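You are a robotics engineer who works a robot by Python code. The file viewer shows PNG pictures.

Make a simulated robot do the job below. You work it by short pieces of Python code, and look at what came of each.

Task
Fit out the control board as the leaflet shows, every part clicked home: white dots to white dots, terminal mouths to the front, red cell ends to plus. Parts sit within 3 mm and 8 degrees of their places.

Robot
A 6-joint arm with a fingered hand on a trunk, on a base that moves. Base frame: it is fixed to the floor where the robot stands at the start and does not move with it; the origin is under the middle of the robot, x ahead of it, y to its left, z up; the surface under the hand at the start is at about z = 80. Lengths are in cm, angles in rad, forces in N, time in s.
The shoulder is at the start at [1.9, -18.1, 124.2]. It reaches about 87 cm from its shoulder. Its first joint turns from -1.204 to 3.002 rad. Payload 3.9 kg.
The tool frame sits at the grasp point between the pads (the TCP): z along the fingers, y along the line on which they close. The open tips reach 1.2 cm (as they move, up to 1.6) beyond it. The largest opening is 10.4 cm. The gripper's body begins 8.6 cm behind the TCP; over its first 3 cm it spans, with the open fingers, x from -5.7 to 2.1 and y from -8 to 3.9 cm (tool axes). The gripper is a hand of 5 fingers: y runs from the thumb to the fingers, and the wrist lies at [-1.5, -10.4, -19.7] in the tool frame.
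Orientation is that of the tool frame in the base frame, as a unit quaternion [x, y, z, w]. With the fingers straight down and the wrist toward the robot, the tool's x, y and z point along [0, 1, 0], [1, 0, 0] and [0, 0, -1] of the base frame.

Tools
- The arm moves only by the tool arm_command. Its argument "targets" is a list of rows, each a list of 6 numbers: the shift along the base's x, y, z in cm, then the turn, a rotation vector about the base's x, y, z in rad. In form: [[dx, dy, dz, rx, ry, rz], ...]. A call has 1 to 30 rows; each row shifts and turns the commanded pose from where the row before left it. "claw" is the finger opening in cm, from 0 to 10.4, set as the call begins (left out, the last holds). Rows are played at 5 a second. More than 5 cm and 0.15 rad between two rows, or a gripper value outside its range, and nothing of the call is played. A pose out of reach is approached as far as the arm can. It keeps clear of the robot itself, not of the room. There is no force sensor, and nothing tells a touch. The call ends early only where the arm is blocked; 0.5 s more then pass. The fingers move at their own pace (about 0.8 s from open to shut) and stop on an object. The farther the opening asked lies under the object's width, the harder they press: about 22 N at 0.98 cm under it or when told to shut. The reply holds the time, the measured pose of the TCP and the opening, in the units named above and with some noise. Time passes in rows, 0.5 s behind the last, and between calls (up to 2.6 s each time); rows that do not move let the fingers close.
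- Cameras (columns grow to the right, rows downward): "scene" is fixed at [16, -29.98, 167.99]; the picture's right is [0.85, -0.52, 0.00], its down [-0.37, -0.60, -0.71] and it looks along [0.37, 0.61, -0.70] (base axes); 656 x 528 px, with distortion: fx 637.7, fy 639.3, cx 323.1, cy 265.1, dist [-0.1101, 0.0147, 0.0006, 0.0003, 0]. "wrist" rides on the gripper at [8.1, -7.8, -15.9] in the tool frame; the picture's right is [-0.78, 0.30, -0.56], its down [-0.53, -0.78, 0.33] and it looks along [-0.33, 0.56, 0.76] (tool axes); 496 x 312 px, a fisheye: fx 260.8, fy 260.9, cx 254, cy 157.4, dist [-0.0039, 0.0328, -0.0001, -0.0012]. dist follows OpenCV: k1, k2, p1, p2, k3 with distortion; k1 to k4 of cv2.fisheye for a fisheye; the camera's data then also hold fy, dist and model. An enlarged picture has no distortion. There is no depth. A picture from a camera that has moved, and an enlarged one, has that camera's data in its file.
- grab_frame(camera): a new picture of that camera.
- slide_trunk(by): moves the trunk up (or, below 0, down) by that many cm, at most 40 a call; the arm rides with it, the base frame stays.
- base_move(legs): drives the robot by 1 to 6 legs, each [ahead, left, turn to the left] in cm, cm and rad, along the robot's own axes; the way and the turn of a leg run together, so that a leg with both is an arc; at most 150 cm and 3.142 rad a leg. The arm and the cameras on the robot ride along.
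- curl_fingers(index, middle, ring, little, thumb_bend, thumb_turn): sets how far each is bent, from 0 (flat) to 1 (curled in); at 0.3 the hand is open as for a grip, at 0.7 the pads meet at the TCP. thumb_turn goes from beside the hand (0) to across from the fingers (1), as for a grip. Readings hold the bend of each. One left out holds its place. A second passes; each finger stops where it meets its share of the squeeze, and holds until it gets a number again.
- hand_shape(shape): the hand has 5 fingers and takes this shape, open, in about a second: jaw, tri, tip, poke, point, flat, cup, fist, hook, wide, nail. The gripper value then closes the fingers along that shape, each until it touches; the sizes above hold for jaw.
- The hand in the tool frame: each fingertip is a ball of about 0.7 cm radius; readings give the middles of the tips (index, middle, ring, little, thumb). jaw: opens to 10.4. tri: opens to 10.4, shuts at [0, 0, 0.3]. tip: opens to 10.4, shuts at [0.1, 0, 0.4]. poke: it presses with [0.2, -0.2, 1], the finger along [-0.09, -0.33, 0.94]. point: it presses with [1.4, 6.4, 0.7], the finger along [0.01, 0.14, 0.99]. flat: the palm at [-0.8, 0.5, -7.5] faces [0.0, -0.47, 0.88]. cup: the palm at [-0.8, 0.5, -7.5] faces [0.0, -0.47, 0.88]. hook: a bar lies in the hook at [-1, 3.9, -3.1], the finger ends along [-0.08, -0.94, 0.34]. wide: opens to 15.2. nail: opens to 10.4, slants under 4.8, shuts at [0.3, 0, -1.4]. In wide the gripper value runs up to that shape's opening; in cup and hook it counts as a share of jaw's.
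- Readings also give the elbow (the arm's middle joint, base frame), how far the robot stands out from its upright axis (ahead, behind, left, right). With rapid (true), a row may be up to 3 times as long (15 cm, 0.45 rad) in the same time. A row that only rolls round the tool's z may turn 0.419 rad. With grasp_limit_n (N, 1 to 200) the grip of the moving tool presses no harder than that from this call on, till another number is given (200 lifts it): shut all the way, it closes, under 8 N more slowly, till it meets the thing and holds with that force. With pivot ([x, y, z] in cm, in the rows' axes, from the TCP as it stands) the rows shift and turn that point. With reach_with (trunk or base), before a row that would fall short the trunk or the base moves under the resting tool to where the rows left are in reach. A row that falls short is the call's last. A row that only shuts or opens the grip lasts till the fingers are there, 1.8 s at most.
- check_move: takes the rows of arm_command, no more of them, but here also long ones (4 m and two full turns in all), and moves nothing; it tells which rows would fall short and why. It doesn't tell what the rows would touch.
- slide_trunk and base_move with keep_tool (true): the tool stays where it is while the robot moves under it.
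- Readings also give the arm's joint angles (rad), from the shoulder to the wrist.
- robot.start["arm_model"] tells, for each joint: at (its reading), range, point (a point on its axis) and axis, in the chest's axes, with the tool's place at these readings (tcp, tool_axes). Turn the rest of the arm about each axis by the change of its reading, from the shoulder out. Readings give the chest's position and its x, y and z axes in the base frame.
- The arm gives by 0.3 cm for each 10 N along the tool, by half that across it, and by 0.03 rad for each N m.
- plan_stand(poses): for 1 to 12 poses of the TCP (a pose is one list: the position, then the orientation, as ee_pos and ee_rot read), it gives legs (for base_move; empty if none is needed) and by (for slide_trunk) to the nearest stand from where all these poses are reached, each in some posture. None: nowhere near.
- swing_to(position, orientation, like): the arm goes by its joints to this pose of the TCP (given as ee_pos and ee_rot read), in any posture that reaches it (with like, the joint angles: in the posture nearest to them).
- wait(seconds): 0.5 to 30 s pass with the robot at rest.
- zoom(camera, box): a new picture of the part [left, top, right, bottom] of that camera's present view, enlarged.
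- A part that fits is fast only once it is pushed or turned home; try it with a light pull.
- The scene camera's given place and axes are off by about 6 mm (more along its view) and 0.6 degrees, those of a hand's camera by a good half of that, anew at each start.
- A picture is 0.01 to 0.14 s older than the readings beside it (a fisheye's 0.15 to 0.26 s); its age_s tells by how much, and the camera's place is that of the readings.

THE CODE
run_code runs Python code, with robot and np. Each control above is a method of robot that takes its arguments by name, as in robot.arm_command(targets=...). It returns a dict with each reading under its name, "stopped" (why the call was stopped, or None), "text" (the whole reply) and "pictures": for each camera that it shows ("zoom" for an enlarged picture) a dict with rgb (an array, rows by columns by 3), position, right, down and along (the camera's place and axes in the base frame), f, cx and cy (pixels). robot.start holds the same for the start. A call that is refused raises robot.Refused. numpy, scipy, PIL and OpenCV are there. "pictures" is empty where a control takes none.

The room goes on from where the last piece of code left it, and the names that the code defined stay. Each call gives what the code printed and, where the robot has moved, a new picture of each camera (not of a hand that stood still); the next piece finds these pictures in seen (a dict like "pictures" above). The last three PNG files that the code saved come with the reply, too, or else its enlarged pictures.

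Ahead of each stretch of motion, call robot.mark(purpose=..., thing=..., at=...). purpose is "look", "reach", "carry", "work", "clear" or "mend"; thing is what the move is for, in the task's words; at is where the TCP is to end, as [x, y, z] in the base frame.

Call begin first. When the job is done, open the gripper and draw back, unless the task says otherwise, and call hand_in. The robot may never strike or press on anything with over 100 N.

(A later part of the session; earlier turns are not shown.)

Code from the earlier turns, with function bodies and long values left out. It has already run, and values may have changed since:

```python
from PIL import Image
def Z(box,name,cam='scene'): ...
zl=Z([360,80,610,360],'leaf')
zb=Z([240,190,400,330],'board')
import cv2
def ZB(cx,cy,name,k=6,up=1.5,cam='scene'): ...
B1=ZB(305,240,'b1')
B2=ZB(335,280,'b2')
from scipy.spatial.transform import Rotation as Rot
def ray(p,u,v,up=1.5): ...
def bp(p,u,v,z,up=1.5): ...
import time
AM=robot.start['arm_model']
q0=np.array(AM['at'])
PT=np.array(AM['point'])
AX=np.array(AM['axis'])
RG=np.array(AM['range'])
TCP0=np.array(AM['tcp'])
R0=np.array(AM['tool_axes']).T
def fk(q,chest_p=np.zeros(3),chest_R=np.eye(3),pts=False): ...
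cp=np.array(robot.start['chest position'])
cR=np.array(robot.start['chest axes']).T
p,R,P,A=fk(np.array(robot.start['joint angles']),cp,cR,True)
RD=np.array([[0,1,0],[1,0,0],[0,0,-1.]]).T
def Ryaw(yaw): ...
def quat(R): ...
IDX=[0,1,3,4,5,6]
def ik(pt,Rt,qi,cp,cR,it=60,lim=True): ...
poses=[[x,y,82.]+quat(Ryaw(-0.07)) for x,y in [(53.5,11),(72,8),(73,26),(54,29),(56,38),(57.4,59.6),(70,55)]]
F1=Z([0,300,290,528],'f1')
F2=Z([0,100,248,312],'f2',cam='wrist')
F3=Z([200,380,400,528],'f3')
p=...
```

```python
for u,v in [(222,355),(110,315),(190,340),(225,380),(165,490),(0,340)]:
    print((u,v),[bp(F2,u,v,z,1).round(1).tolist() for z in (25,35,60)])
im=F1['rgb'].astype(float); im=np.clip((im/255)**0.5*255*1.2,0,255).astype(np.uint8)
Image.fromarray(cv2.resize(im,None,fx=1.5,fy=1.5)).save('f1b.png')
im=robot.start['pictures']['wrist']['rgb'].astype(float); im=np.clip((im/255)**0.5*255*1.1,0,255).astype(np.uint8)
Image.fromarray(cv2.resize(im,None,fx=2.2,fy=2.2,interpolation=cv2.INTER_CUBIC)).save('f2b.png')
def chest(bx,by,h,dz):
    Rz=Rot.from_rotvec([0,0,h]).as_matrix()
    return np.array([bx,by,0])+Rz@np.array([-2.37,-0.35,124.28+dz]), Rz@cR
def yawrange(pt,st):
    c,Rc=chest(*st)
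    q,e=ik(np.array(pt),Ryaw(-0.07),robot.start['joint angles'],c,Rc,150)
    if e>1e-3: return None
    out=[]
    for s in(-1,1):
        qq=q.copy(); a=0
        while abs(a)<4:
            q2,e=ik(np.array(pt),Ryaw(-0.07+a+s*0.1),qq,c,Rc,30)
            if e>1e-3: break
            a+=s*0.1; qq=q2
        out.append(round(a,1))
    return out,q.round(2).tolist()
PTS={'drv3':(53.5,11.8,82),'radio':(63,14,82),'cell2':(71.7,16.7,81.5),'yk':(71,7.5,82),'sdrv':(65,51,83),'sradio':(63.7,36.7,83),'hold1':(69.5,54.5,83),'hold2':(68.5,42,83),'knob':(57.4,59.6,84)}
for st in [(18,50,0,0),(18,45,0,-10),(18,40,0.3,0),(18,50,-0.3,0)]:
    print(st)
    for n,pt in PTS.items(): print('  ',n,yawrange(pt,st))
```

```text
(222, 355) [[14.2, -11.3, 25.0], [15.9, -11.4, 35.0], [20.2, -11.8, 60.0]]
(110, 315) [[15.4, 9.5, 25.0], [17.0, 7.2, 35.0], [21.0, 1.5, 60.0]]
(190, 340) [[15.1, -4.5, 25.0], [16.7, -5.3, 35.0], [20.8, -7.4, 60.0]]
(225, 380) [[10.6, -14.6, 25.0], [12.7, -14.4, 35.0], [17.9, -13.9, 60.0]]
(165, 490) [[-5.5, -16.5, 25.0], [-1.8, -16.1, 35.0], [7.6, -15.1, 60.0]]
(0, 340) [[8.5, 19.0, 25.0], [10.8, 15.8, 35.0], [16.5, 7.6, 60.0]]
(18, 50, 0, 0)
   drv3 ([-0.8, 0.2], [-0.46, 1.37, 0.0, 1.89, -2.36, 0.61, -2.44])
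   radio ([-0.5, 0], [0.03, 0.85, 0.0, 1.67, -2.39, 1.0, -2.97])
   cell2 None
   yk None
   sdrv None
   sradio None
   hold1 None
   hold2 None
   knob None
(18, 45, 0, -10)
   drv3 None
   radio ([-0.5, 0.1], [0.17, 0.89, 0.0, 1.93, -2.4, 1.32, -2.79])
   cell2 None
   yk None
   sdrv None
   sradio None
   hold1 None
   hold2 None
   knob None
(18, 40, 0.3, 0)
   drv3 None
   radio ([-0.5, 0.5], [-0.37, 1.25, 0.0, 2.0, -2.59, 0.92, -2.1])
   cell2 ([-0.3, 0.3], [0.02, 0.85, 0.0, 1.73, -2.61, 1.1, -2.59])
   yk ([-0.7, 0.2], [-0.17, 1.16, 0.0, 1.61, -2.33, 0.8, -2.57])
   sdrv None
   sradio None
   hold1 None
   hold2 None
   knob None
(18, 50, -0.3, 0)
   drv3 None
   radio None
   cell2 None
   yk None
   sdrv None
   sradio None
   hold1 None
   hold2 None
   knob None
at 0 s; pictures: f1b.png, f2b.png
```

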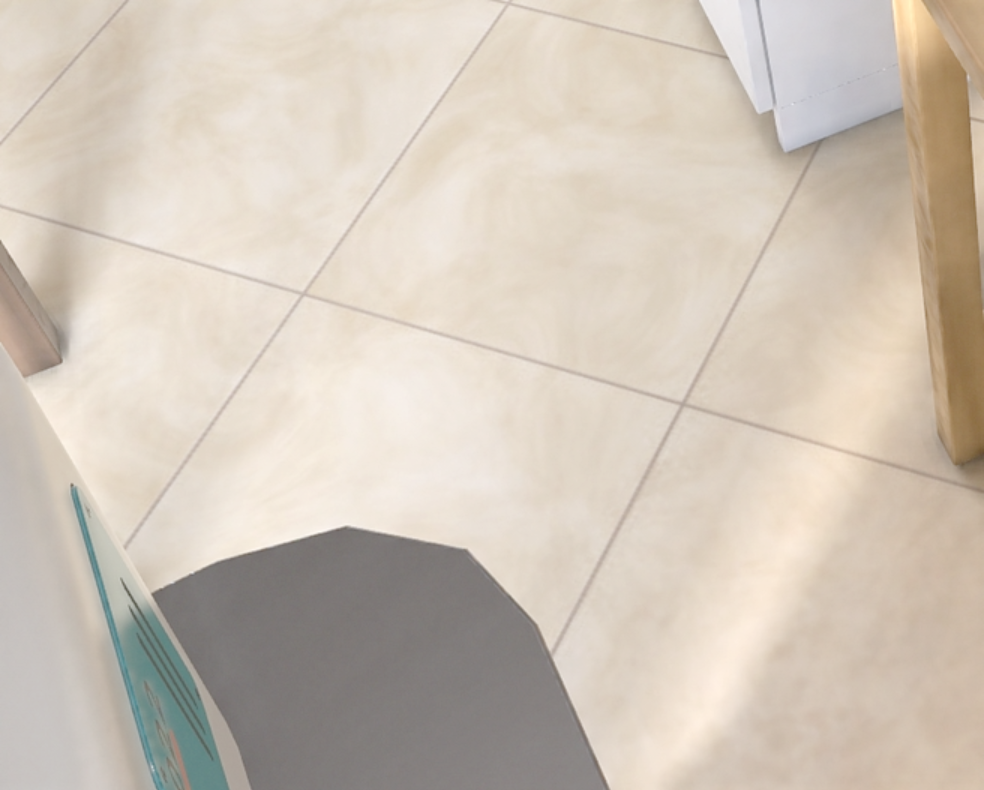

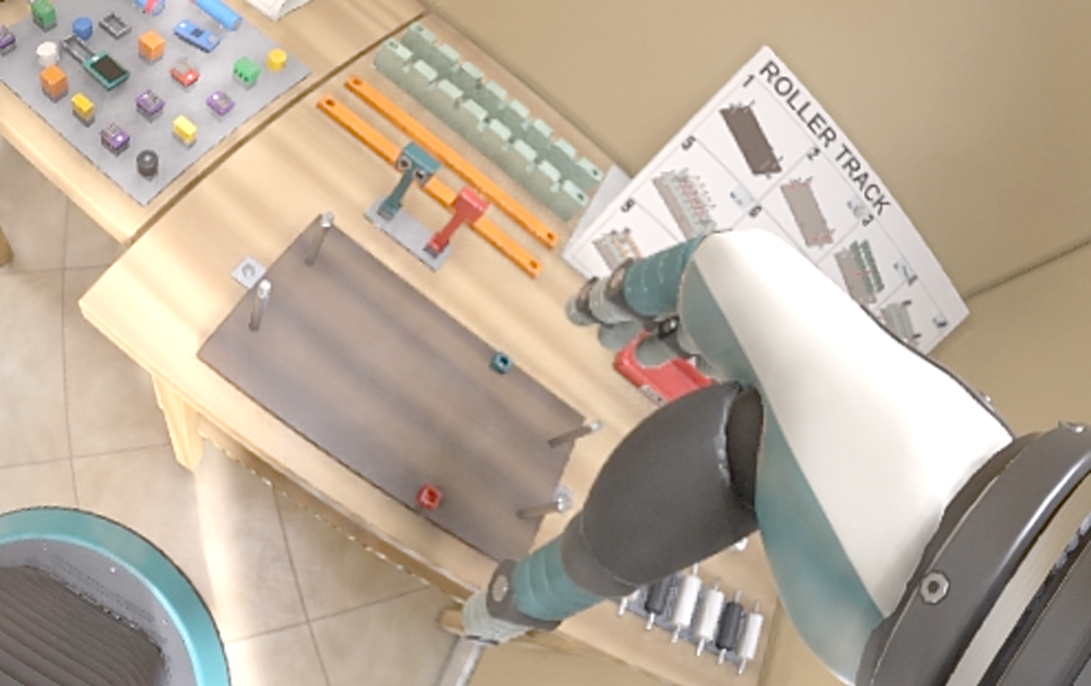

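```python
rng=np.random.default_rng(0)
AXn=[a/np.linalg.norm(a) if np.linalg.norm(a)>0 else a for a in AX]
def rod(a,t):
    K=np.array([[0,-a[2],a[1]],[a[2],0,-a[0]],[-a[1],a[0],0]]); return np.eye(3)+np.sin(t)*K+(1-np.cos(t))*K@K
def fk(q,chest_p=np.zeros(3),chest_R=np.eye(3),pts=False):
    R=np.eye(3); t=np.zeros(3); P=[]; A=[]
    for i in range(7):
        P.append(R@PT[i]+t); A.append(R@AXn[i])
        if i==2: continue
        Ri=rod(AXn[i],q[i]-q0[i])
        t=t+R@(PT[i]-Ri@PT[i]); R=R@Ri
    p=chest_p+chest_R@(R@TCP0+t); Rt=chest_R@R@R0
    return (p,Rt,np.array(P)@chest_R.T+chest_p,np.array(A)@chest_R.T) if pts else (p,Rt)
def ik(pt,Rt,qi,cp,cR,it=60,lim=True):
    q=np.array(qi,float)
    for k in range(it):
        p,R,P,A=fk(q,cp,cR,True)
        e=np.r_[(pt-p)/30,cv2.Rodrigues(Rt@R.T)[0].ravel()]
        if np.linalg.norm(e)<1e-4: break
        J=np.r_[np.cross(A[IDX],p-P[IDX]).T/30,A[IDX].T]
        dq=J.T@np.linalg.solve(J@J.T+1e-3*np.eye(6),e)
        dq*=min(1,0.4/np.abs(dq).max())
        q[IDX]+=dq
        if lim: q=np.clip(q,RG[:,0],RG[:,1])
    return q,np.linalg.norm(e)
def allik(pt,Rt,st,n=40):
    c,Rc=chest(*st); S=[]
    for k in range(n):
        q,e=ik(np.array(pt,float),Rt,rng.uniform(RG[:,0],RG[:,1]),c,Rc,60)
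        if e<1e-3 and not any(np.abs(q-s).max()<0.05 for s in S): S.append(q)
    return S
def yr(pt,q,st,y0=-0.07):
    c,Rc=chest(*st); out=[]
    for s in(-1,1):
        qq=q.copy(); a=0
        while abs(a)<4:
            q2,e=ik(np.array(pt,float),Ryaw(y0+a+s*0.1),qq,c,Rc,20)
            if e>1e-3: break
            a+=s*0.1; qq=q2
        out.append(round(a,1))
    return out
t=time.time()
for st in [(18,50,0,0),(18,40,0.3,0)]:
    print(st)
    for n,pt in PTS.items():
        for q in allik(pt,Ryaw(-0.07),st,25):
            print('  ',n,q.round(2),yr(pt,q,st),'elbow',fk(q,*chest(*st),True)[2][3].round(0))
print(time.time()-t)
```

```text
(18, 50, 0, 0)
   drv3 [-0.46  1.37  0.    1.89 -2.36  0.61 -2.44] [-0.8, 0.2] elbow [ 19.  -1. 117.]
   drv3 [-0.49  0.95  0.    2.13  0.4  -0.88  0.69] [-1.8, 2.0] elbow [ 13.   5. 106.]
   drv3 [-1.02  1.72  0.    2.   -0.24 -0.5   1.99] [-0.6, 0.3] elbow [ 25.  -1. 124.]
   radio [ 0.03  0.85  0.    1.67 -2.39  1.   -2.97] [-0.5, 0] elbow [ 22.   7. 102.]
   radio [ 0.01  0.5   0.    1.9   0.38 -1.21  0.24] [-2.0, 1.8] elbow [22. 16. 95.]
   cell2 [ 0.32  0.28  0.    1.59  0.23 -1.23  0.08] [-2.3, 1.7] elbow [31. 23. 95.]
   yk [ 0.35  0.74  0.    1.22 -2.33  0.98  2.94] [0, 1.2] elbow [ 30.  10. 102.]
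   yk [ 0.33  0.51  0.    1.49  0.49 -1.15  0.03] [-2.2, 1.3] elbow [31. 16. 98.]
(18, 40, 0.3, 0)
   radio [-0.38  0.71  0.    2.15  0.18 -1.14  0.83] [-1.5, 2.3] elbow [ 24.   0. 100.]
   radio [-0.37  1.25  0.    2.   -2.59  0.92 -2.1 ] [-0.5, 0.5] elbow [ 33.  -7. 113.]
   radio [-1.09  1.85  0.    2.08 -0.14 -0.77  2.28] [-0.3, 0.6] elbow [ 43.  -4. 126.]
   cell2 [ 0.01  0.45  0.    1.88  0.16 -1.25  0.52] [-1.7, 2.2] elbow [31. 10. 94.]
   cell2 [ 0.02  0.85  0.    1.73 -2.61  1.1  -2.59] [-0.3, 0.3] elbow [ 35.   0. 102.]
   yk [-0.2   0.86  0.    1.86  0.42 -1.01  0.71] [-1.8, 2.1] elbow [ 30.  -1. 103.]
   yk [-1.07  1.92  0.    1.74 -0.15 -0.43  2.38] [-0.8, 0.2] elbow [ 45.  -3. 127.]
   yk [-0.17  1.16  0.    1.61 -2.33  0.8  -2.57] [-0.7, 0.2] elbow [ 34.  -6. 111.]
   hold1 [ 0.33 -0.4   0.    1.64  2.53  1.32 -2.81] [0, 0.1] elbow [32. 39. 96.]
4.248816251754761
at 0 s; pictures: none, as the robot has not moved
```

```python
Y0=-0.07
NEED=[((53.5,11.8,82),0),((52.5,7.5,82),0),((54.7,28.5,82),0),((71,7.5,82),0),((73.5,24,82),0),((68,25,81.5),0),
 ((65.4,59.1,83),0),((57.4,59.6,84),0),((55.9,37.9,84),0),((69.5,54.5,83),0),((68.5,42,83),0),((57.4,59.6,90),0),((65.4,59.1,90),0)]
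FL=[((53.5,11.8,82),(64.6,47.8,83)),((63,14,82),(63.7,36.7,83)),((71.7,16.7,81.5),(68.5,42,83))]
qB=np.array([0.0,0.5,0,1.9,0.3,-1.2,0.3])
def margin(pt,yaw,st,qi=None):
    c,Rc=chest(*st)
    qi=qB.copy(); qi[6]+=-yaw*0.5; qi[4]+=0
    q,e=ik(np.array(pt,float),Ryaw(Y0+yaw/2),qB,c,Rc,25,lim=False)
    q,e=ik(np.array(pt,float),Ryaw(Y0+yaw),q,c,Rc,25,lim=False)
    if e>1e-3: return -1-e,q
    p,R,P,A=fk(q,c,Rc,True)
    J=np.r_[np.cross(A[IDX],p-P[IDX]).T/30,A[IDX].T]
    sv=np.linalg.svd(J,compute_uv=False)[-1]
    m=min(np.min((q-RG[:,0])[IDX]),np.min((RG[:,1]-q)[IDX]),sv*2.5,(P[3][2]-88)/15)
    return m,q
def score(st):
    m=1
    for pt,y in NEED:
        m=min(m,margin(pt,y,st)[0])
        if m<0: return m,None
    ms=[]
    for a,b in FL:
        ms.append([min(margin(a,s*np.pi/2,st)[0],margin(b,-s*np.pi/2,st)[0]) for s in(1,-1)])
    return m,np.round(ms,2).tolist()
t=time.time(); res=[]
for bx in (12,18,24):
  for by in (45,52,59,66):
    for h in (0,0.25,0.5,0.75):
      for dz in (-5,3,10):
        m,ms=score((bx,by,h,dz))
        if ms: res.append((min(m,min(max(x) for x in ms)),round(m,2),(bx,by,h,dz),ms))
res.sort(key=lambda r:-r[0])
for r in res[:20]: print(r)
print(time.time()-t)
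```

```text
1.1139042377471924
at 0 s; pictures: none, as the robot has not moved
```

```python
for st in [(18,60,0,0),(18,50,0.5,0),(18,60,0.5,0),(7.5,45,0.524,10),(15,66,0.3,5)]:
    print(st)
    for pt,y in NEED:
        m,q=margin(pt,y,st); print('   ',pt,round(m,2),q.round(2),fk(q,*chest(*st),True)[2][3].round(0))
```

```text
(18, 60, 0, 0)
    (53.5, 11.8, 82) -1.05 [-0.75  1.4   0.    1.85  0.42 -0.36  1.05] [ 18.   9. 118.]
    (52.5, 7.5, 82) -1.09 [-0.9   1.59  0.    1.45 -0.84  0.04  2.49] [ 22.   9. 122.]
    (54.7, 28.5, 82) 0.32 [-0.27  0.48  0.    2.19  0.25 -1.22  0.36] [14. 27. 95.]
    (71, 7.5, 82) 0.7 [ 0.44  0.67  0.    1.2   0.72 -1.04 -0.19] [ 33.  21. 102.]
    (73.5, 24, 82) 0.53 [ 0.39  0.33  0.    1.49  0.29 -1.2   0.04] [33. 31. 96.]
    (68, 25, 81.5) 0.42 [ 0.2   0.37  0.    1.72  0.31 -1.23  0.13] [28. 30. 94.]
    (65.4, 59.1, 83) -0.34 [ 0.13 -0.74  0.    1.65 -0.75 -1.08  0.02] [ 25.  64. 100.]
    (57.4, 59.6, 84) -0.66 [-0.18 -1.06  0.    1.9  -0.85 -0.89 -0.28] [ 19.  71. 108.]
    (55.9, 37.9, 84) 0.21 [-0.1  -0.08  0.    2.23 -0.1  -1.45  0.01] [18. 45. 91.]
    (69.5, 54.5, 83) -0.13 [ 0.27 -0.53  0.    1.59 -0.58 -1.18  0.06] [29. 59. 97.]
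    (68.5, 42, 83) 0.22 [ 0.25 -0.19  0.    1.78 -0.22 -1.34  0.03] [29. 48. 93.]
    (57.4, 59.6, 90) -0.88 [-0.17 -1.29  0.    2.   -0.97 -0.9  -0.44] [ 21.  74. 115.]
    (65.4, 59.1, 90) -0.44 [ 0.2  -0.84  0.    1.77 -0.83 -1.22 -0.08] [ 26.  67. 103.]
(18, 50, 0.5, 0)
    (53.5, 11.8, 82) -1.82 [-1.52  1.34  0.    2.06 -1.23 -0.71  3.02] [ 37.   3. 121.]
    (52.5, 7.5, 82) -1.85 [-1.67  1.61  0.    1.97 -1.22 -0.9   3.22] [ 45.   6. 121.]
    (54.7, 28.5, 82) -1.01 [-1.09  1.12  0.    2.37 -0.28 -1.07  1.78] [ 32.   3. 115.]
    (71, 7.5, 82) -1.19 [-1.05  1.5   0.    1.29 -0.42 -0.07  2.42] [ 43.   6. 121.]
    (73.5, 24, 82) 0.27 [-0.5   1.12  0.    1.93  0.32 -0.9   1.25] [ 38.   6. 110.]
    (68, 25, 81.5) -1.04 [-0.88  1.4   0.    2.05  0.06 -0.81  1.81] [ 41.   5. 118.]
    (65.4, 59.1, 83) -0.07 [ 0.14 -0.47  0.    1.77 -0.78 -1.27  0.48] [26. 51. 95.]
    (57.4, 59.6, 84) -0.39 [-0.1  -0.79  0.    1.94 -1.   -1.08  0.35] [ 17.  55. 101.]
    (55.9, 37.9, 84) 0.1 [-0.44  0.04  0.    2.42 -0.32 -1.4   0.56] [18. 28. 93.]
    (69.5, 54.5, 83) 0.14 [ 0.19 -0.26  0.    1.78 -0.58 -1.36  0.49] [31. 46. 93.]
    (68.5, 42, 83) 0.22 [-0.03  0.13  0.    2.05 -0.22 -1.44  0.58] [31. 31. 91.]
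    (57.4, 59.6, 90) -0.53 [-0.03 -0.93  0.    2.04 -1.08 -1.15  0.21] [ 17.  59. 104.]
    (65.4, 59.1, 90) -0.14 [ 0.23 -0.54  0.    1.89 -0.83 -1.43  0.35] [27. 54. 97.]
(18, 60, 0.5, 0)
    (53.5, 11.8, 82) -1.68 [-1.96  1.75  0.    1.75 -1.14 -1.08  3.43] [ 47.  18. 119.]
    (52.5, 7.5, 82) -1.56 [-2.2   1.81  0.    1.57 -1.1  -1.24  3.59] [ 47.  19. 117.]
    (54.7, 28.5, 82) -1.27 [-1.1   0.94  0.    2.18 -0.42 -0.88  1.76] [ 26.  13. 113.]
    (71, 7.5, 82) -1.19 [-1.07  1.42  0.    1.09  0.21  0.18  1.74] [ 41.  15. 119.]
    (73.5, 24, 82) -1.52 [-0.77  1.37  0.    1.85  0.75 -0.51  1.1 ] [ 41.  15. 118.]
    (68, 25, 81.5) -1.46 [-1.09  1.49  0.    1.85  0.03 -0.38  1.9 ] [ 43.  15. 120.]
    (65.4, 59.1, 83) 0.19 [ 0.01 -0.21  0.    2.01 -0.51 -1.39  0.44] [27. 52. 92.]
    (57.4, 59.6, 84) -0.12 [-0.18 -0.52  0.    2.19 -0.7  -1.27  0.26] [17. 58. 96.]
    (55.9, 37.9, 84) -1.14 [-1.11  1.26  0.    2.4  -0.25 -1.06  1.9 ] [ 36.  13. 117.]
    (69.5, 54.5, 83) 0.21 [ 0.04  0.05  0.    1.98 -0.29 -1.44  0.54] [32. 45. 91.]
    (68.5, 42, 83) 0.38 [-0.33  0.69  0.    2.14  0.12 -1.27  0.98] [33. 23. 99.]
    (57.4, 59.6, 90) -0.22 [-0.07 -0.62  0.    2.31 -0.78 -1.42  0.1 ] [19. 62. 97.]
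    (65.4, 59.1, 90) 0.15 [ 0.13 -0.25  0.    2.14 -0.55 -1.61  0.32] [30. 55. 93.]
(7.5, 45, 0.524, 10)
    (53.5, 11.8, 82) 0.27 [-0.88  1.04  0.    1.73 -0.19 -0.51  1.7 ] [ 22.  -0. 122.]
    (52.5, 7.5, 82) 0.06 [-1.09  1.24  0.    1.57 -0.63 -0.36  2.38] [ 26.  -1. 127.]
    (54.7, 28.5, 82) 0.63 [-0.36  0.38  0.    1.89 -0.13 -1.01  0.87] [ 16.  15. 105.]
    (71, 7.5, 82) 0.54 [-0.07  0.85  0.    1.18  0.63 -0.61  0.47] [ 31.   9. 112.]
    (73.5, 24, 82) 0.91 [ 0.18  0.52  0.    1.25  0.18 -0.87  0.58] [ 32.  19. 106.]
    (68, 25, 81.5) 0.92 [-0.01  0.51  0.    1.47  0.11 -0.91  0.71] [ 27.  17. 105.]
    (65.4, 59.1, 83) 0.18 [ 0.45 -0.23  0.    1.04 -0.69 -1.    0.87] [ 28.  44. 106.]
    (57.4, 59.6, 84) 0.02 [ 0.23 -0.38  0.    1.33 -0.82 -1.06  0.81] [ 19.  45. 105.]
    (55.9, 37.9, 84) 0.47 [-0.15  0.07  0.    1.86 -0.32 -1.15  0.68] [ 16.  27. 101.]
    (69.5, 54.5, 83) 0.3 [ 0.48 -0.11  0.    1.02 -0.55 -0.98  0.81] [ 31.  42. 106.]
    (68.5, 42, 83) 0.51 [ 0.25  0.11  0.    1.37 -0.27 -1.06  0.67] [ 28.  32. 103.]
    (57.4, 59.6, 90) -0.03 [ 0.25 -0.44  0.    1.5  -0.82 -1.2   0.67] [ 19.  47. 106.]
    (65.4, 59.1, 90) 0.14 [ 0.45 -0.26  0.    1.27 -0.65 -1.2   0.72] [ 27.  45. 106.]
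(15, 66, 0.3, 5)
    (53.5, 11.8, 82) -1.23 [-0.97  1.25  0.    1.24 -0.27  0.13  1.84] [ 24.  17. 121.]
    (52.5, 7.5, 82) -1.13 [-0.96  1.24  0.    1.15  0.18  0.26  1.39] [ 24.  17. 121.]
    (54.7, 28.5, 82) -1.07 [-1.09  1.42  0.    1.83 -0.42 -0.46  2.13] [ 28.  17. 124.]
    (71, 7.5, 82) 0.27 [ 0.27  0.98  0.    0.76  1.25 -0.73 -0.45] [ 37.  25. 112.]
    (73.5, 24, 82) 0.69 [ 0.05  0.81  0.    1.36  0.65 -0.81  0.29] [ 32.  27. 107.]
    (68, 25, 81.5) 0.63 [-0.24  0.92  0.    1.58  0.57 -0.72  0.57] [ 27.  23. 109.]
    (65.4, 59.1, 83) 0.23 [ 0.09 -0.17  0.    1.77 -0.39 -1.21  0.35] [25. 56. 97.]
    (57.4, 59.6, 84) 0.05 [-0.12 -0.35  0.    2.01 -0.5  -1.19  0.23] [17. 59. 98.]
    (55.9, 37.9, 84) 0.37 [-0.6   0.8   0.    2.14  0.09 -0.95  1.  ] [ 18.  23. 109.]
    (69.5, 54.5, 83) 0.42 [ 0.16  0.02  0.    1.69 -0.22 -1.22  0.39] [29. 51. 97.]
    (68.5, 42, 83) 0.73 [-0.01  0.43  0.    1.79  0.14 -1.14  0.5 ] [27. 36. 99.]
    (57.4, 59.6, 90) -0.02 [-0.05 -0.42  0.    2.15 -0.54 -1.37  0.11] [18. 62. 99.]
    (65.4, 59.1, 90) 0.2 [ 0.16 -0.2   0.    1.93 -0.4  -1.42  0.26] [27. 58. 97.]
at 0 s; pictures: none, as the robot has not moved
```

```python
from scipy.optimize import minimize
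NEED=[((52.8,7.3,82),0),((52.8,7.3,86),0),((54,17,82),0),((54.7,28.5,82),0),((54.7,28.5,87),0),((67,9,82),0),((71,7.5,82),0),((73.5,24,82),0),
 ((65.4,59.1,83),0),((65.4,59.1,87),0),((61.3,59.3,87),0),((57.4,59.6,87),0.5),((55.9,37.9,84),0),((55.9,37.9,88),0),((69.5,54.5,83),0),((68.5,42,83),0)]
def margin(pt,yaw,st,qi=None):
    c,Rc=chest(*st)
    q=np.array([0.0,0.2,0,1.7,0.0,-1.1,0.3+st[2]])
    if abs(yaw)>0.8: q,e=ik(np.array(pt,float),Ryaw(Y0+yaw/2),q,c,Rc,25,lim=False)
    q,e=ik(np.array(pt,float),Ryaw(Y0+yaw),q,c,Rc,25,lim=False)
    if e>1e-3: return -e,q
    p,R,P,A=fk(q,c,Rc,True)
    J=np.r_[np.cross(A[IDX],p-P[IDX]).T/30,A[IDX].T]
    sv=np.linalg.svd(J,compute_uv=False)[-1]
    m=min(np.min((q-RG[:,0])[IDX]),np.min((RG[:,1]-q)[IDX]),sv*2,(P[3][2]-88)/15)
    return m,q
def sc(st): return min(margin(pt,y,st)[0] for pt,y in NEED)
t=time.time(); out=[]
for x0 in [(7.5,45,0.524,9),(5,55,0.2,5),(0,55,0.0,-5),(12,35,0.8,9),(8,60,-0.2,9)]:
    r=minimize(lambda v:-sc((v[0]*10,v[1]*10,v[2],min(v[3]*10,10)))+max(0,v[3]-1),[x0[0]/10,x0[1]/10,x0[2],x0[3]/10],method='Nelder-Mead',options=dict(maxfev=220,initial_simplex=np.array([x0[0]/10,x0[1]/10,x0[2],x0[3]/10])+np.r_[np.zeros((1,4)),np.diag([0.4,0.4,0.15,-0.4])]))
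    st=(r.x[0]*10,r.x[1]*10,r.x[2],min(r.x[3]*10,10)); out.append(st)
    print(np.round(st,2),-r.fun,[np.round([min(margin(a,s*np.pi/2,st)[0],margin(b,-s*np.pi/2,st)[0]) for s in(1,-1)],2).tolist() for a,b in FL],time.time()-t)
```

```text
[ 2.81 48.69  0.4  10.  ] 0.10772057143897895 [[-0.09, 0.35], [-0.21, 0.39], [-0.49, -0.2]] 3.3004229068756104
[ 5.55 52.71  0.35  9.99] 0.06190632459550906 [[0.07, 0.39], [-0.23, 0.46], [-0.5, -0.13]] 7.444993495941162
[-1.43 45.95  0.29  2.15] -0.00678632314441958 [[-0.22, -0.03], [-0.18, 0.2], [-0.46, -0.25]] 12.40417218208313
[13.15 28.12  0.81  9.96] -0.0010000016811171544 [[-0.27, -0.03], [-0.25, 0.01], [0.22, 0.14]] 17.165170907974243
[ 9.68 57.57  0.27  9.99] 0.014018466268139266 [[0.21, 0.44], [-0.23, 0.51], [-0.49, -0.08]] 22.50138235092163
at 0 s; pictures: none, as the robot has not moved
```

```python
def margin2(pt,yaw,st):
    c,Rc=chest(*st)
    q=np.array([0.0,0.2,0,1.7,0.0,-1.1,0.3+st[2]])
    if abs(yaw)>0.8: q,e=ik(np.array(pt,float),Ryaw(Y0+yaw/2),q,c,Rc,25,lim=False)
    q,e=ik(np.array(pt,float),Ryaw(Y0+yaw),q,c,Rc,25,lim=False)
    if e>1e-3: return -e,-e,q,None
    p,R,P,A=fk(q,c,Rc,True)
    J=np.r_[np.cross(A[IDX],p-P[IDX]).T/30,A[IDX].T]
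    sv=np.linalg.svd(J,compute_uv=False)[-1]
    return min(np.min((q-RG[:,0])[IDX]),np.min((RG[:,1]-q)[IDX])),sv,q,P[3]
for st in [(2.81,48.69,0.4,10),(5.5,52.7,0.35,10)]:
    print(st)
    for pt,y in NEED:
        m,sv,q,el=margin2(pt,y,st); print('   ',pt,round(m,2),round(sv,3),q.round(2),el.round(0) if el is not None else None)
h=np.pi/2
STEPS={'drv':[((54.7,28.5,82),0),((58.1,12.1,82),0),((62.2,7.4,82),0),((53.5,11.8,82),-h),((65.4,59.1,85),h),((65.2,55.4,86),0),((64.6,47.8,83),0)],
'radio':[((63,14,82),-h),((63.7,36.7,83),h),((67.5,16.5,81),0),((64.3,42,83),0)],
'relay':[((54,21,82),0),((63,18,82),0),((61.3,59.3,87),0)],
'fuse':[((54,17,82),0),((57,7.5,82),0),((60.7,51.8,87),0)],
'buz':[((53,7,82),0),((58,19,81),0),((60,43,86),0)],
'term':[((59,28,82),0),((67,9,82),0),((56.2,42.5,87),0)],
'knob':[((73.5,24,81.5),0),((71,7.5,82),0),((56,24,82),0),((57.4,59.6,88),0.5),((56.6,48.3,88),0.3)],
'cell':[((68,25,81.5),0),((69.5,54.5,86),0),((71.7,16.7,81.5),-h),((68.5,42,83),h)]}
def sc2(st,L):
    o=1
    for pt,y in L:
        m,sv,q,el=margin2(pt,y,st); o=min(o,m*1.5+0.0,sv)
    return o
def opt(L,x0=(5,50,0.4,9)):
    v0=np.array([x0[0]/10,x0[1]/10,x0[2],x0[3]/10])
    r=minimize(lambda v:-sc2((v[0]*10,v[1]*10,v[2],min(v[3]*10,10)),L)+max(0,v[3]-1),v0,method='Nelder-Mead',options=dict(maxfev=300,initial_simplex=v0+np.r_[np.zeros((1,4)),np.diag([0.4,0.4,0.15,-0.4])]))
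    return np.round((r.x[0]*10,r.x[1]*10,r.x[2],min(r.x[3]*10,10)),2),round(-r.fun,3)
for k,L in STEPS.items(): print(k,opt(L),opt(L,(12,38,0.6,5)))
```

```text
(2.81, 48.69, 0.4, 10)
    (52.8, 7.3, 82) 0.62 0.174 [-0.54  0.98  0.    1.53  0.39 -0.45  0.91] [ 15.   4. 117.]
    (52.8, 7.3, 86) 0.36 0.062 [-0.79  1.24  0.    1.6   0.16 -0.35  1.44] [ 18.   1. 125.]
    (54, 17, 82) 0.81 0.325 [-0.34  0.73  0.    1.67  0.24 -0.75  0.8 ] [ 14.  10. 110.]
    (54.7, 28.5, 82) 0.77 0.429 [-0.13  0.37  0.    1.71 -0.   -0.99  0.64] [ 14.  21. 103.]
    (54.7, 28.5, 87) 0.64 0.377 [-0.15  0.44  0.    1.87  0.06 -1.14  0.67] [ 15.  19. 104.]
    (67, 9, 82) 0.95 0.213 [ 0.24  0.72  0.    0.99  0.64 -0.69  0.14] [ 27.  16. 110.]
    (71, 7.5, 82) 0.41 0.047 [ 0.66  0.67  0.    0.45  0.73 -0.61 -0.27] [ 35.  21. 115.]
    (73.5, 24, 82) 0.74 0.213 [ 0.57  0.41  0.    0.77  0.21 -0.73  0.25] [ 33.  27. 110.]
    (65.4, 59.1, 83) 0.19 0.254 [ 0.61 -0.22  0.    0.79 -0.66 -0.88  0.83] [ 27.  47. 109.]
    (65.4, 59.1, 87) 0.17 0.313 [ 0.59 -0.23  0.    0.96 -0.61 -1.01  0.73] [ 26.  47. 108.]
    (61.3, 59.3, 87) 0.1 0.359 [ 0.46 -0.3   0.    1.15 -0.66 -1.06  0.69] [ 22.  48. 107.]
    (57.4, 59.6, 87) 0.12 0.423 [ 0.33 -0.28  0.    1.43 -0.28 -1.09  0.01] [ 19.  46. 105.]
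    (55.9, 37.9, 84) 0.5 0.432 [ 0.03  0.1   0.    1.69 -0.22 -1.12  0.54] [ 15.  31. 101.]
    (55.9, 37.9, 88) 0.51 0.425 [ 0.04  0.11  0.    1.81 -0.19 -1.25  0.51] [ 16.  31. 101.]
    (69.5, 54.5, 83) 0.29 0.216 [ 0.69 -0.11  0.    0.68 -0.54 -0.82  0.78] [ 30.  45. 110.]
    (68.5, 42, 83) 0.49 0.354 [ 0.46  0.09  0.    1.08 -0.24 -0.94  0.54] [ 28.  36. 106.]
(5.5, 52.7, 0.35, 10)
    (52.8, 7.3, 82) 0.57 0.141 [-0.58  1.02  0.    1.5   0.46 -0.36  0.85] [ 16.   7. 118.]
    (52.8, 7.3, 86) 0.27 0.026 [-0.88  1.31  0.    1.51 -0.06 -0.19  1.71] [ 19.   4. 127.]
    (54, 17, 82) 0.74 0.28 [-0.42  0.8   0.    1.67  0.29 -0.66  0.8 ] [ 14.  11. 112.]
    (54.7, 28.5, 82) 0.75 0.422 [-0.21  0.44  0.    1.76  0.06 -0.95  0.63] [ 14.  21. 104.]
    (54.7, 28.5, 87) 0.59 0.343 [-0.24  0.53  0.    1.92  0.12 -1.08  0.69] [ 14.  19. 106.]
    (67, 9, 82) 0.96 0.202 [ 0.22  0.75  0.    0.99  0.73 -0.68  0.04] [ 28.  18. 111.]
    (71, 7.5, 82) 0.38 0.031 [ 0.67  0.69  0.    0.42  0.83 -0.62 -0.4 ] [ 37.  22. 115.]
    (73.5, 24, 82) 0.84 0.248 [ 0.49  0.44  0.    0.89  0.28 -0.77  0.2 ] [ 33.  28. 109.]
    (65.4, 59.1, 83) 0.16 0.316 [ 0.47 -0.24  0.    1.02 -0.61 -0.93  0.69] [ 26.  49. 106.]
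    (65.4, 59.1, 87) 0.14 0.364 [ 0.47 -0.26  0.    1.16 -0.59 -1.05  0.61] [ 25.  50. 106.]
    (61.3, 59.3, 87) 0.08 0.386 [ 0.34 -0.33  0.    1.32 -0.64 -1.08  0.57] [ 21.  50. 105.]
    (57.4, 59.6, 87) 0.1 0.434 [ 0.23 -0.3   0.    1.58 -0.25 -1.13 -0.09] [ 18.  49. 104.]
    (55.9, 37.9, 84) 0.54 0.428 [-0.05  0.14  0.    1.78 -0.15 -1.11  0.5 ] [ 15.  32. 101.]
    (55.9, 37.9, 88) 0.56 0.405 [-0.04  0.16  0.    1.89 -0.13 -1.24  0.49] [ 16.  31. 101.]
    (69.5, 54.5, 83) 0.28 0.298 [ 0.55 -0.12  0.    0.93 -0.48 -0.9   0.64] [ 29.  46. 107.]
    (68.5, 42, 83) 0.5 0.396 [ 0.37  0.1   0.    1.22 -0.18 -0.97  0.47] [ 27.  38. 104.]
drv (array([ 4.01, 53.54,  0.29,  3.35]), np.float64(0.239)) (array([ 6.47, 45.01,  0.45,  9.77]), np.float64(0.234))
radio (array([12.5 , 45.  ,  0.39,  9.11]), np.float64(0.389)) (array([12.49, 44.73,  0.39,  9.28]), np.float64(0.389))
relay (array([-3.43, 45.29,  0.5 ,  5.41]), np.float64(0.33)) (array([-2.23, 44.17,  0.53,  6.92]), np.float64(0.334))
fuse (array([-4.2 , 37.9 ,  0.48,  6.17]), np.float64(0.311)) (array([-4.66, 40.53,  0.43,  6.54]), np.float64(0.31))
buz (array([-1.38, 49.68,  0.18,  5.86]), np.float64(0.32)) (array([13.23, 42.52,  0.76,  9.99]), np.float64(-0.002))
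term (array([ 0.52, 18.33,  0.82, 10.  ]), np.float64(0.382)) (array([ 3.29, 45.89,  0.35,  2.96]), np.float64(0.302))
knob (array([-1.59, 25.89,  0.73,  5.06]), np.float64(0.29)) (array([ 3.06, 23.21,  0.84, 10.  ]), np.float64(0.302))
cell (array([15.86, 41.56,  0.66, 10.  ]), np.float64(0.327)) (array([15.08, 39.49,  0.67, 10.  ]), np.float64(0.329))
at 0 s; pictures: none, as the robot has not moved
```

```python
import pickle
def ZA(cx,cy,n=4,k=6,cam='scene'):
    ims=[]
    for i in range(n):
        p=ZB(cx,cy,None,k=k,cam=cam); ims.append(p['rgb'].astype(np.float32))
    p=dict(p); p['rgb']=np.mean(ims,0); p['sd']=np.std(ims,0).mean(); return p
t=time.time()
T0={}
for n,(cx,cy) in dict(b1=(305,240),b2=(335,280),m1=(365,350),m2=(440,335),m3=(415,408),m4=(462,385)).items():
    T0[n]=ZA(cx,cy); print(n,T0[n]['sd'],T0[n]['f'],T0[n]['cx'],T0[n]['cy'],T0[n]['rgb'].shape)
pickle.dump(T0,open('T0.pk','wb'))
print(time.time()-t)
for i in range(4):
    r=robot.grab_frame(camera='wrist'); print({k:v for k,v in r.items() if k not in('pictures','text')} if i==0 else '', r['pictures']['wrist']['position'],r['pictures']['wrist']['right'])
print(r['text'])
L=[x for k in ['drv','radio','relay','fuse','buz','term'] for x in STEPS[k]]+[((53,7,85),0),((57,7.5,85),0),((53.5,11.8,85),-h),((67,9,85),0)]
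for x0 in [(4,47,0.42,8),(0,42,0.5,6),(4,52,0.3,5)]: print(opt(L,x0))
```

```text
b1 0.60396683 3794.6 436.0 413.0 (527, 656, 3)
b2 0.60179 3797.6 256.9 174.9 (527, 656, 3)
m1 0.6028825 3779.7 77.6 -241.0 (527, 656, 3)
m2 0.60301614 3739.0 -363.6 -149.2 (527, 656, 3)
m3 0.6033541 3724.2 -215.6 -577.9 (527, 656, 3)
m4 0.60271776 3699.0 -488.3 -439.0 (527, 656, 3)
8.253167390823364
{'stopped': None, 'taken': ''} [ 30.89 -12.59 122.22] [ 0.297 -0.778  0.553]
 [ 30.89 -12.59 122.22] [ 0.297 -0.778  0.553]
 [ 30.89 -12.59 122.22] [ 0.297 -0.778  0.553]
 [ 30.89 -12.59 122.22] [ 0.297 -0.778  0.553]
taken
(array([ 4.04, 54.78,  0.31,  9.74]), np.float64(0.138))
(array([ 4.16, 54.69,  0.31, 10.  ]), np.float64(0.139))
(array([ 4.16, 54.69,  0.31, 10.  ]), np.float64(0.139))
at 0 s; pictures: 043_zoom.png, 044_zoom.png, 045_zoom.png
```

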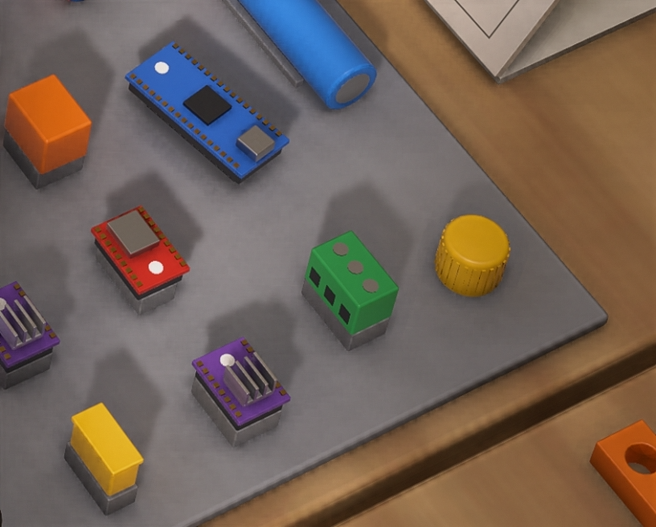

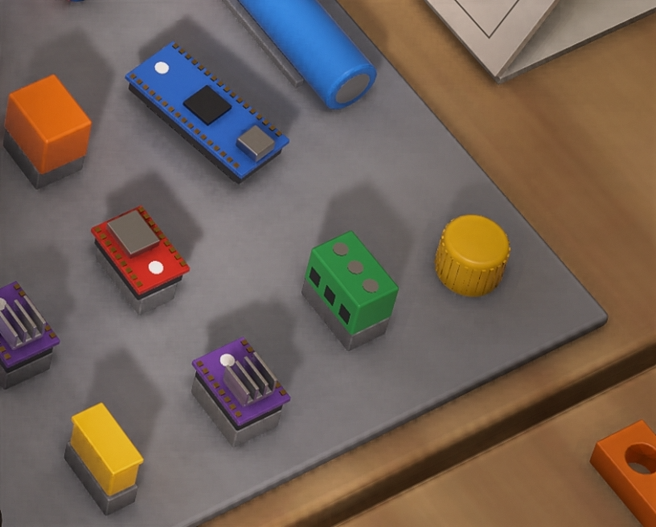

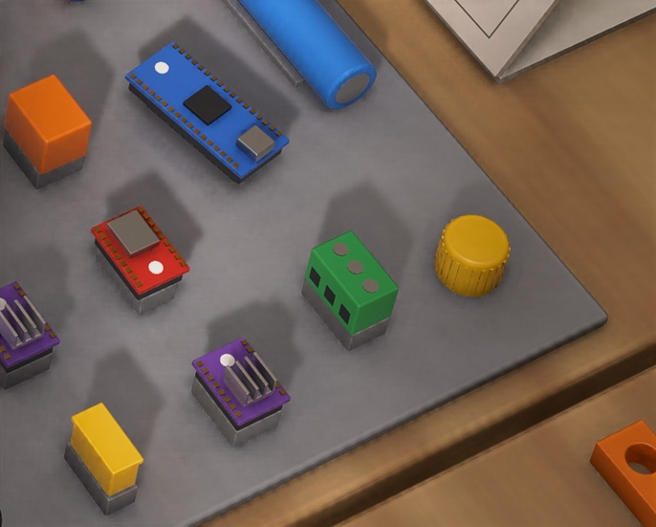

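```python
from scipy.optimize import least_squares
from scipy.ndimage import map_coordinates, gaussian_filter
def proj(p,X):
    X=np.atleast_2d(X)-p['position']
    z=X@p['along']; return np.c_[p['cx']+p['f']*(X@p['right'])/z,p['cy']+p['f']*(X@p['down'])/z]
def ortho(p):
    M=np.array([p['right'],p['down'],p['along']]); U,_,V=np.linalg.svd(M); M=U@V
    p=dict(p); p['right'],p['down'],p['along']=M; return p
def Rz(a): return rod(np.array([0,0,1.]),a)
def rect(w,l,z,cx=0,cy=0):  # w along x, l along y ; edges: front(-x), left(+y), back(+x), right(-y)
    c=np.array([[-w/2,-l/2,z],[-w/2,l/2,z],[w/2,l/2,z],[w/2,-l/2,z]])+[cx,cy,0]
    return [np.array([c[i],c[(i+1)%4]]) for i in range(4)]
def circ(r,z,cx=0,cy=0,a0=0,a1=2*np.pi,n=16):
    a=np.linspace(a0,a1,n+1); c=np.c_[cx+r*np.cos(a),cy+r*np.sin(a),np.full(n+1,z)]
    return [np.array([c[i],c[i+1]]) for i in range(n)]
def place(segs,x,y,z,yaw): return np.array(segs)@Rz(yaw).T+[x,y,z]
def prep(p,s=0.7):
    if '_g' not in p: p['_g']=[gaussian_filter(np.sqrt(p['rgb'][...,c].astype(np.float32)+4)*16,s) for c in range(3)]
    return p['_g']
def search(p,uv,n,rad,minmag=2.0):
    G=prep(p); ts=np.arange(-rad-1,rad+1.01,0.25); tg=np.c_[-n[:,1],n[:,0]]
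    prof=0
    for o in(-1,0,1):
        xy=uv[:,None,:]+n[:,None,:]*ts[None,:,None]+o*tg[:,None,:]
        prof=prof+np.stack([map_coordinates(g,[xy[...,1],xy[...,0]],order=1,mode='nearest') for g in G],-1)/3
    d=np.linalg.norm(prof[:,4:]-prof[:,:-4],axis=-1); tt=ts[2:-2]
    w=np.exp(-0.5*(tt/(rad*0.9))**2)
    ismax=np.zeros_like(d,bool); ismax[:,1:-1]=(d[:,1:-1]>=d[:,:-2])&(d[:,1:-1]>=d[:,2:])
    k=np.argmax(np.sqrt(d)*w*ismax,1); i=np.arange(len(k)); kk=np.clip(k,2,len(tt)-3)
    a,b,c=d[i,kk-2],d[i,kk],d[i,kk+2]
    off=np.clip(0.5*(a-c)/np.minimum(a-2*b+c,-1e-6),-1,1)*0.5
    H,W=G[0].shape
    ok=(k==kk)&(b>minmag)&(uv[:,0]>3)&(uv[:,0]<W-4)&(uv[:,1]>3)&(uv[:,1]<H-4)
    return tt[kk]+off,ok,b
def fit(model,x0,views,rads=(5,3,2,1.5),step=3,prior=None,mask=None,full=False):
    # model(x,view_index)-> array of segments (N,2,3)
    x=np.array(x0,float)
    for rad in rads:
        obs=[]
        for vi,p in enumerate(views):
            S=np.array(model(x,vi))
            if len(S)==0: obs.append(None); continue
            a=proj(p,S[:,0]); b=proj(p,S[:,1]); Ln=np.linalg.norm(b-a,axis=1)
            si=[];tt=[]
            for j,l in enumerate(Ln):
                m=max(1,int((l-4)/step)) if l>8 else 1
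                tt+=list(np.linspace(2.5/l,1-2.5/l,m)) if m>1 else [0.5]; si+=[j]*m
            si=np.array(si); tt=np.array(tt)[:,None]
            X=S[si,0]*(1-tt)+S[si,1]*tt; uv=proj(p,X)
            tg=(b-a)[si]/np.maximum(Ln[si,None],1e-6); n=np.c_[tg[:,1],-tg[:,0]]
            d,ok,mag=search(p,uv,n,rad)
            if mask is not None: ok&=mask(vi,uv,X)
            obs.append((si[ok],tt[ok],(uv+n*d[:,None])[ok],n[ok],np.sqrt(np.minimum(mag[ok]/12,1))))
        def res(x,pr=True):
            r=[]
            for vi,(p,o) in enumerate(zip(views,obs)):
                if o is None or len(o[0])==0: continue
                S=np.array(model(x,vi)); si,tt,q,n,w=o
                r.append(np.sum((proj(p,S[si,0]*(1-tt)+S[si,1]*tt)-q)*n,1)*w*p.get('wt',1))
            if prior is not None and pr: r.append(np.atleast_1d(prior(x)))
            return np.concatenate(r)
        s=least_squares(res,x,loss='cauchy',f_scale=max(0.4,rad/4),x_scale='jac'); x=s.x
    r=res(x,False); info=(len(r),round(float(np.median(np.abs(r))),2),round(float(np.mean(np.abs(r)<0.7)),2))
    if full:
        try: sd=np.sqrt(np.diag(np.linalg.inv(s.jac.T@s.jac)))*0.5
        except Exception: sd=None
        return x,info,sd
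    return x,info
def draw(p,segsl,name=None,up=2,crop=None,col=(255,0,255),gam=0.8):
    im=(np.clip(p['rgb'],0,255)/255)**gam*255
    im=cv2.resize(im.astype(np.uint8),None,fx=up,fy=up,interpolation=cv2.INTER_CUBIC)
    for S in segsl:
        S=np.array(S)
        if len(S)==0: continue
        a=(proj(p,S[:,0])+0.5)*up-0.5; b=(proj(p,S[:,1])+0.5)*up-0.5
        for u,v in zip(a,b):
            if np.abs(np.r_[u,v]).max()<1e4: cv2.line(im,tuple(np.round(u*16).astype(int).tolist()),tuple(np.round(v*16).astype(int).tolist()),col,1,cv2.LINE_AA,4)
    if crop is not None: im=im[max(0,int(crop[1]*up)):int(crop[3]*up),max(0,int(crop[0]*up)):int(crop[2]*up)]
    if name: Image.fromarray(im).save(name+'.png')
    return im
for k in T0: T0[k]=ortho(T0[k])
ZP=81.6
def hgt(p,top,bot,z0,up=1.5):
    X=bp(p,*bot,z0,up); o,d=ray(p,*top,up); s=((X-o)[:2]@d[:2])/(d[:2]@d[:2]); return (o+d*s)[2]-z0
print('socket h',hgt(B2,(301,587),(304,620),ZP),hgt(B2,(364,384),(367,416),ZP),hgt(B1,(447,204),(449,231),ZP))
SI={ # name:(view,u,v,w,l)
'drv1':(B1,457,173,1.6,1.9),'drv2':(B1,530,267,1.6,1.9),'drv3':(B1,605,366,1.6,1.9),'drv4':(B1,684,467,1.6,1.9),
'rel1':(B1,301,224,1.7,1.9),'rel2':(B1,372,320,1.7,1.9),'fus1':(B1,445,421,1.0,2.0),'fus2':(B1,521,525,1.0,2.0),
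'proc':(B2,539,272,1.7,4.1),'disp':(B2,372,332,2.0,3.0),'radio':(B2,669,444,1.3,2.1),'buz':(B2,499,508,1.25,1.3),'ter1':(B2,209,404,1.4,2.0),'ter2':(B2,308,547,1.4,2.0)}
def sockm(x,vi=0):
    cx,cy,yaw,w,l,wi,li,h=x
    o=rect(w,l,h); b=rect(w,l,0)
    return place(o+rect(wi,li,h)+[b[0],b[3]],cx,cy,ZP,yaw)
SK={}
vs=[T0['b1'],T0['b2']]
for n,(p,u,v,w,l) in SI.items():
    c=bp(p,u,v,ZP+0.9)
    x,info=fit(sockm,[c[0],c[1],Y0,w,l,w-0.6,l-0.6,0.9],vs,rads=(4,3,2,1.5))
    SK[n]=x; print(n,x,info)
draw(vs[0],[sockm(x) for x in SK.values()],'o1'); _=draw(vs[1],[sockm(x) for x in SK.values()],'o2')
```

```text
socket h 0.9980053105205684 0.9654268395179031 0.823068404329959
drv1 [65.564 59.381 -0.071  1.504  2.014  0.912  1.399  0.742] (100, 0.06, 0.99)
drv2 [65.288 55.587 -0.072  1.5    2.002  0.918  1.403  0.746] (102, 0.05, 1.0)
drv3 [65.009 51.792 -0.073  1.499  2.002  0.921  1.412  0.747] (177, 0.08, 1.0)
drv4 [64.731 47.998 -0.072  1.498  2.001  0.921  1.41   0.747] (219, 0.1, 1.0)
rel1 [61.562 59.67  -0.072  1.606  1.817  1.014  1.199  0.739] (99, 0.04, 0.99)
rel2 [61.285 55.872 -0.07   1.6    1.807  1.019  1.207  0.748] (117, 0.04, 0.99)
fus1 [61.005 52.079 -0.072  0.957  2.04   0.379  1.44   0.748] (164, 0.08, 1.0)
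fus2 [60.729 48.286 -0.072  0.957  2.04   0.378  1.446  0.747] (170, 0.1, 1.0)
proc [64.315 42.306 -0.073  1.597  4.209  1.026  3.618  0.746] (420, 0.18, 0.99)
disp [60.305 42.591 -0.075  1.995  2.995  1.227  2.415  0.749] (266, 0.15, 0.98)
radio [63.893 36.613 -0.076  1.2    2.21   0.626  1.617  0.743] (140, 0.09, 1.0)
buz [59.888 36.897 -0.072  1.095  1.5    0.52   0.91   0.744] (78, 0.04, 1.0)
ter1 [56.286 42.58  -0.074  1.299  2.207  0.722  1.614  0.742] (183, 0.12, 1.0)
ter2 [55.944 37.983 -0.073  1.295  2.202  0.723  1.613  0.744] (123, 0.05, 1.0)
at 0 s; pictures: o1.png, o2.png
```

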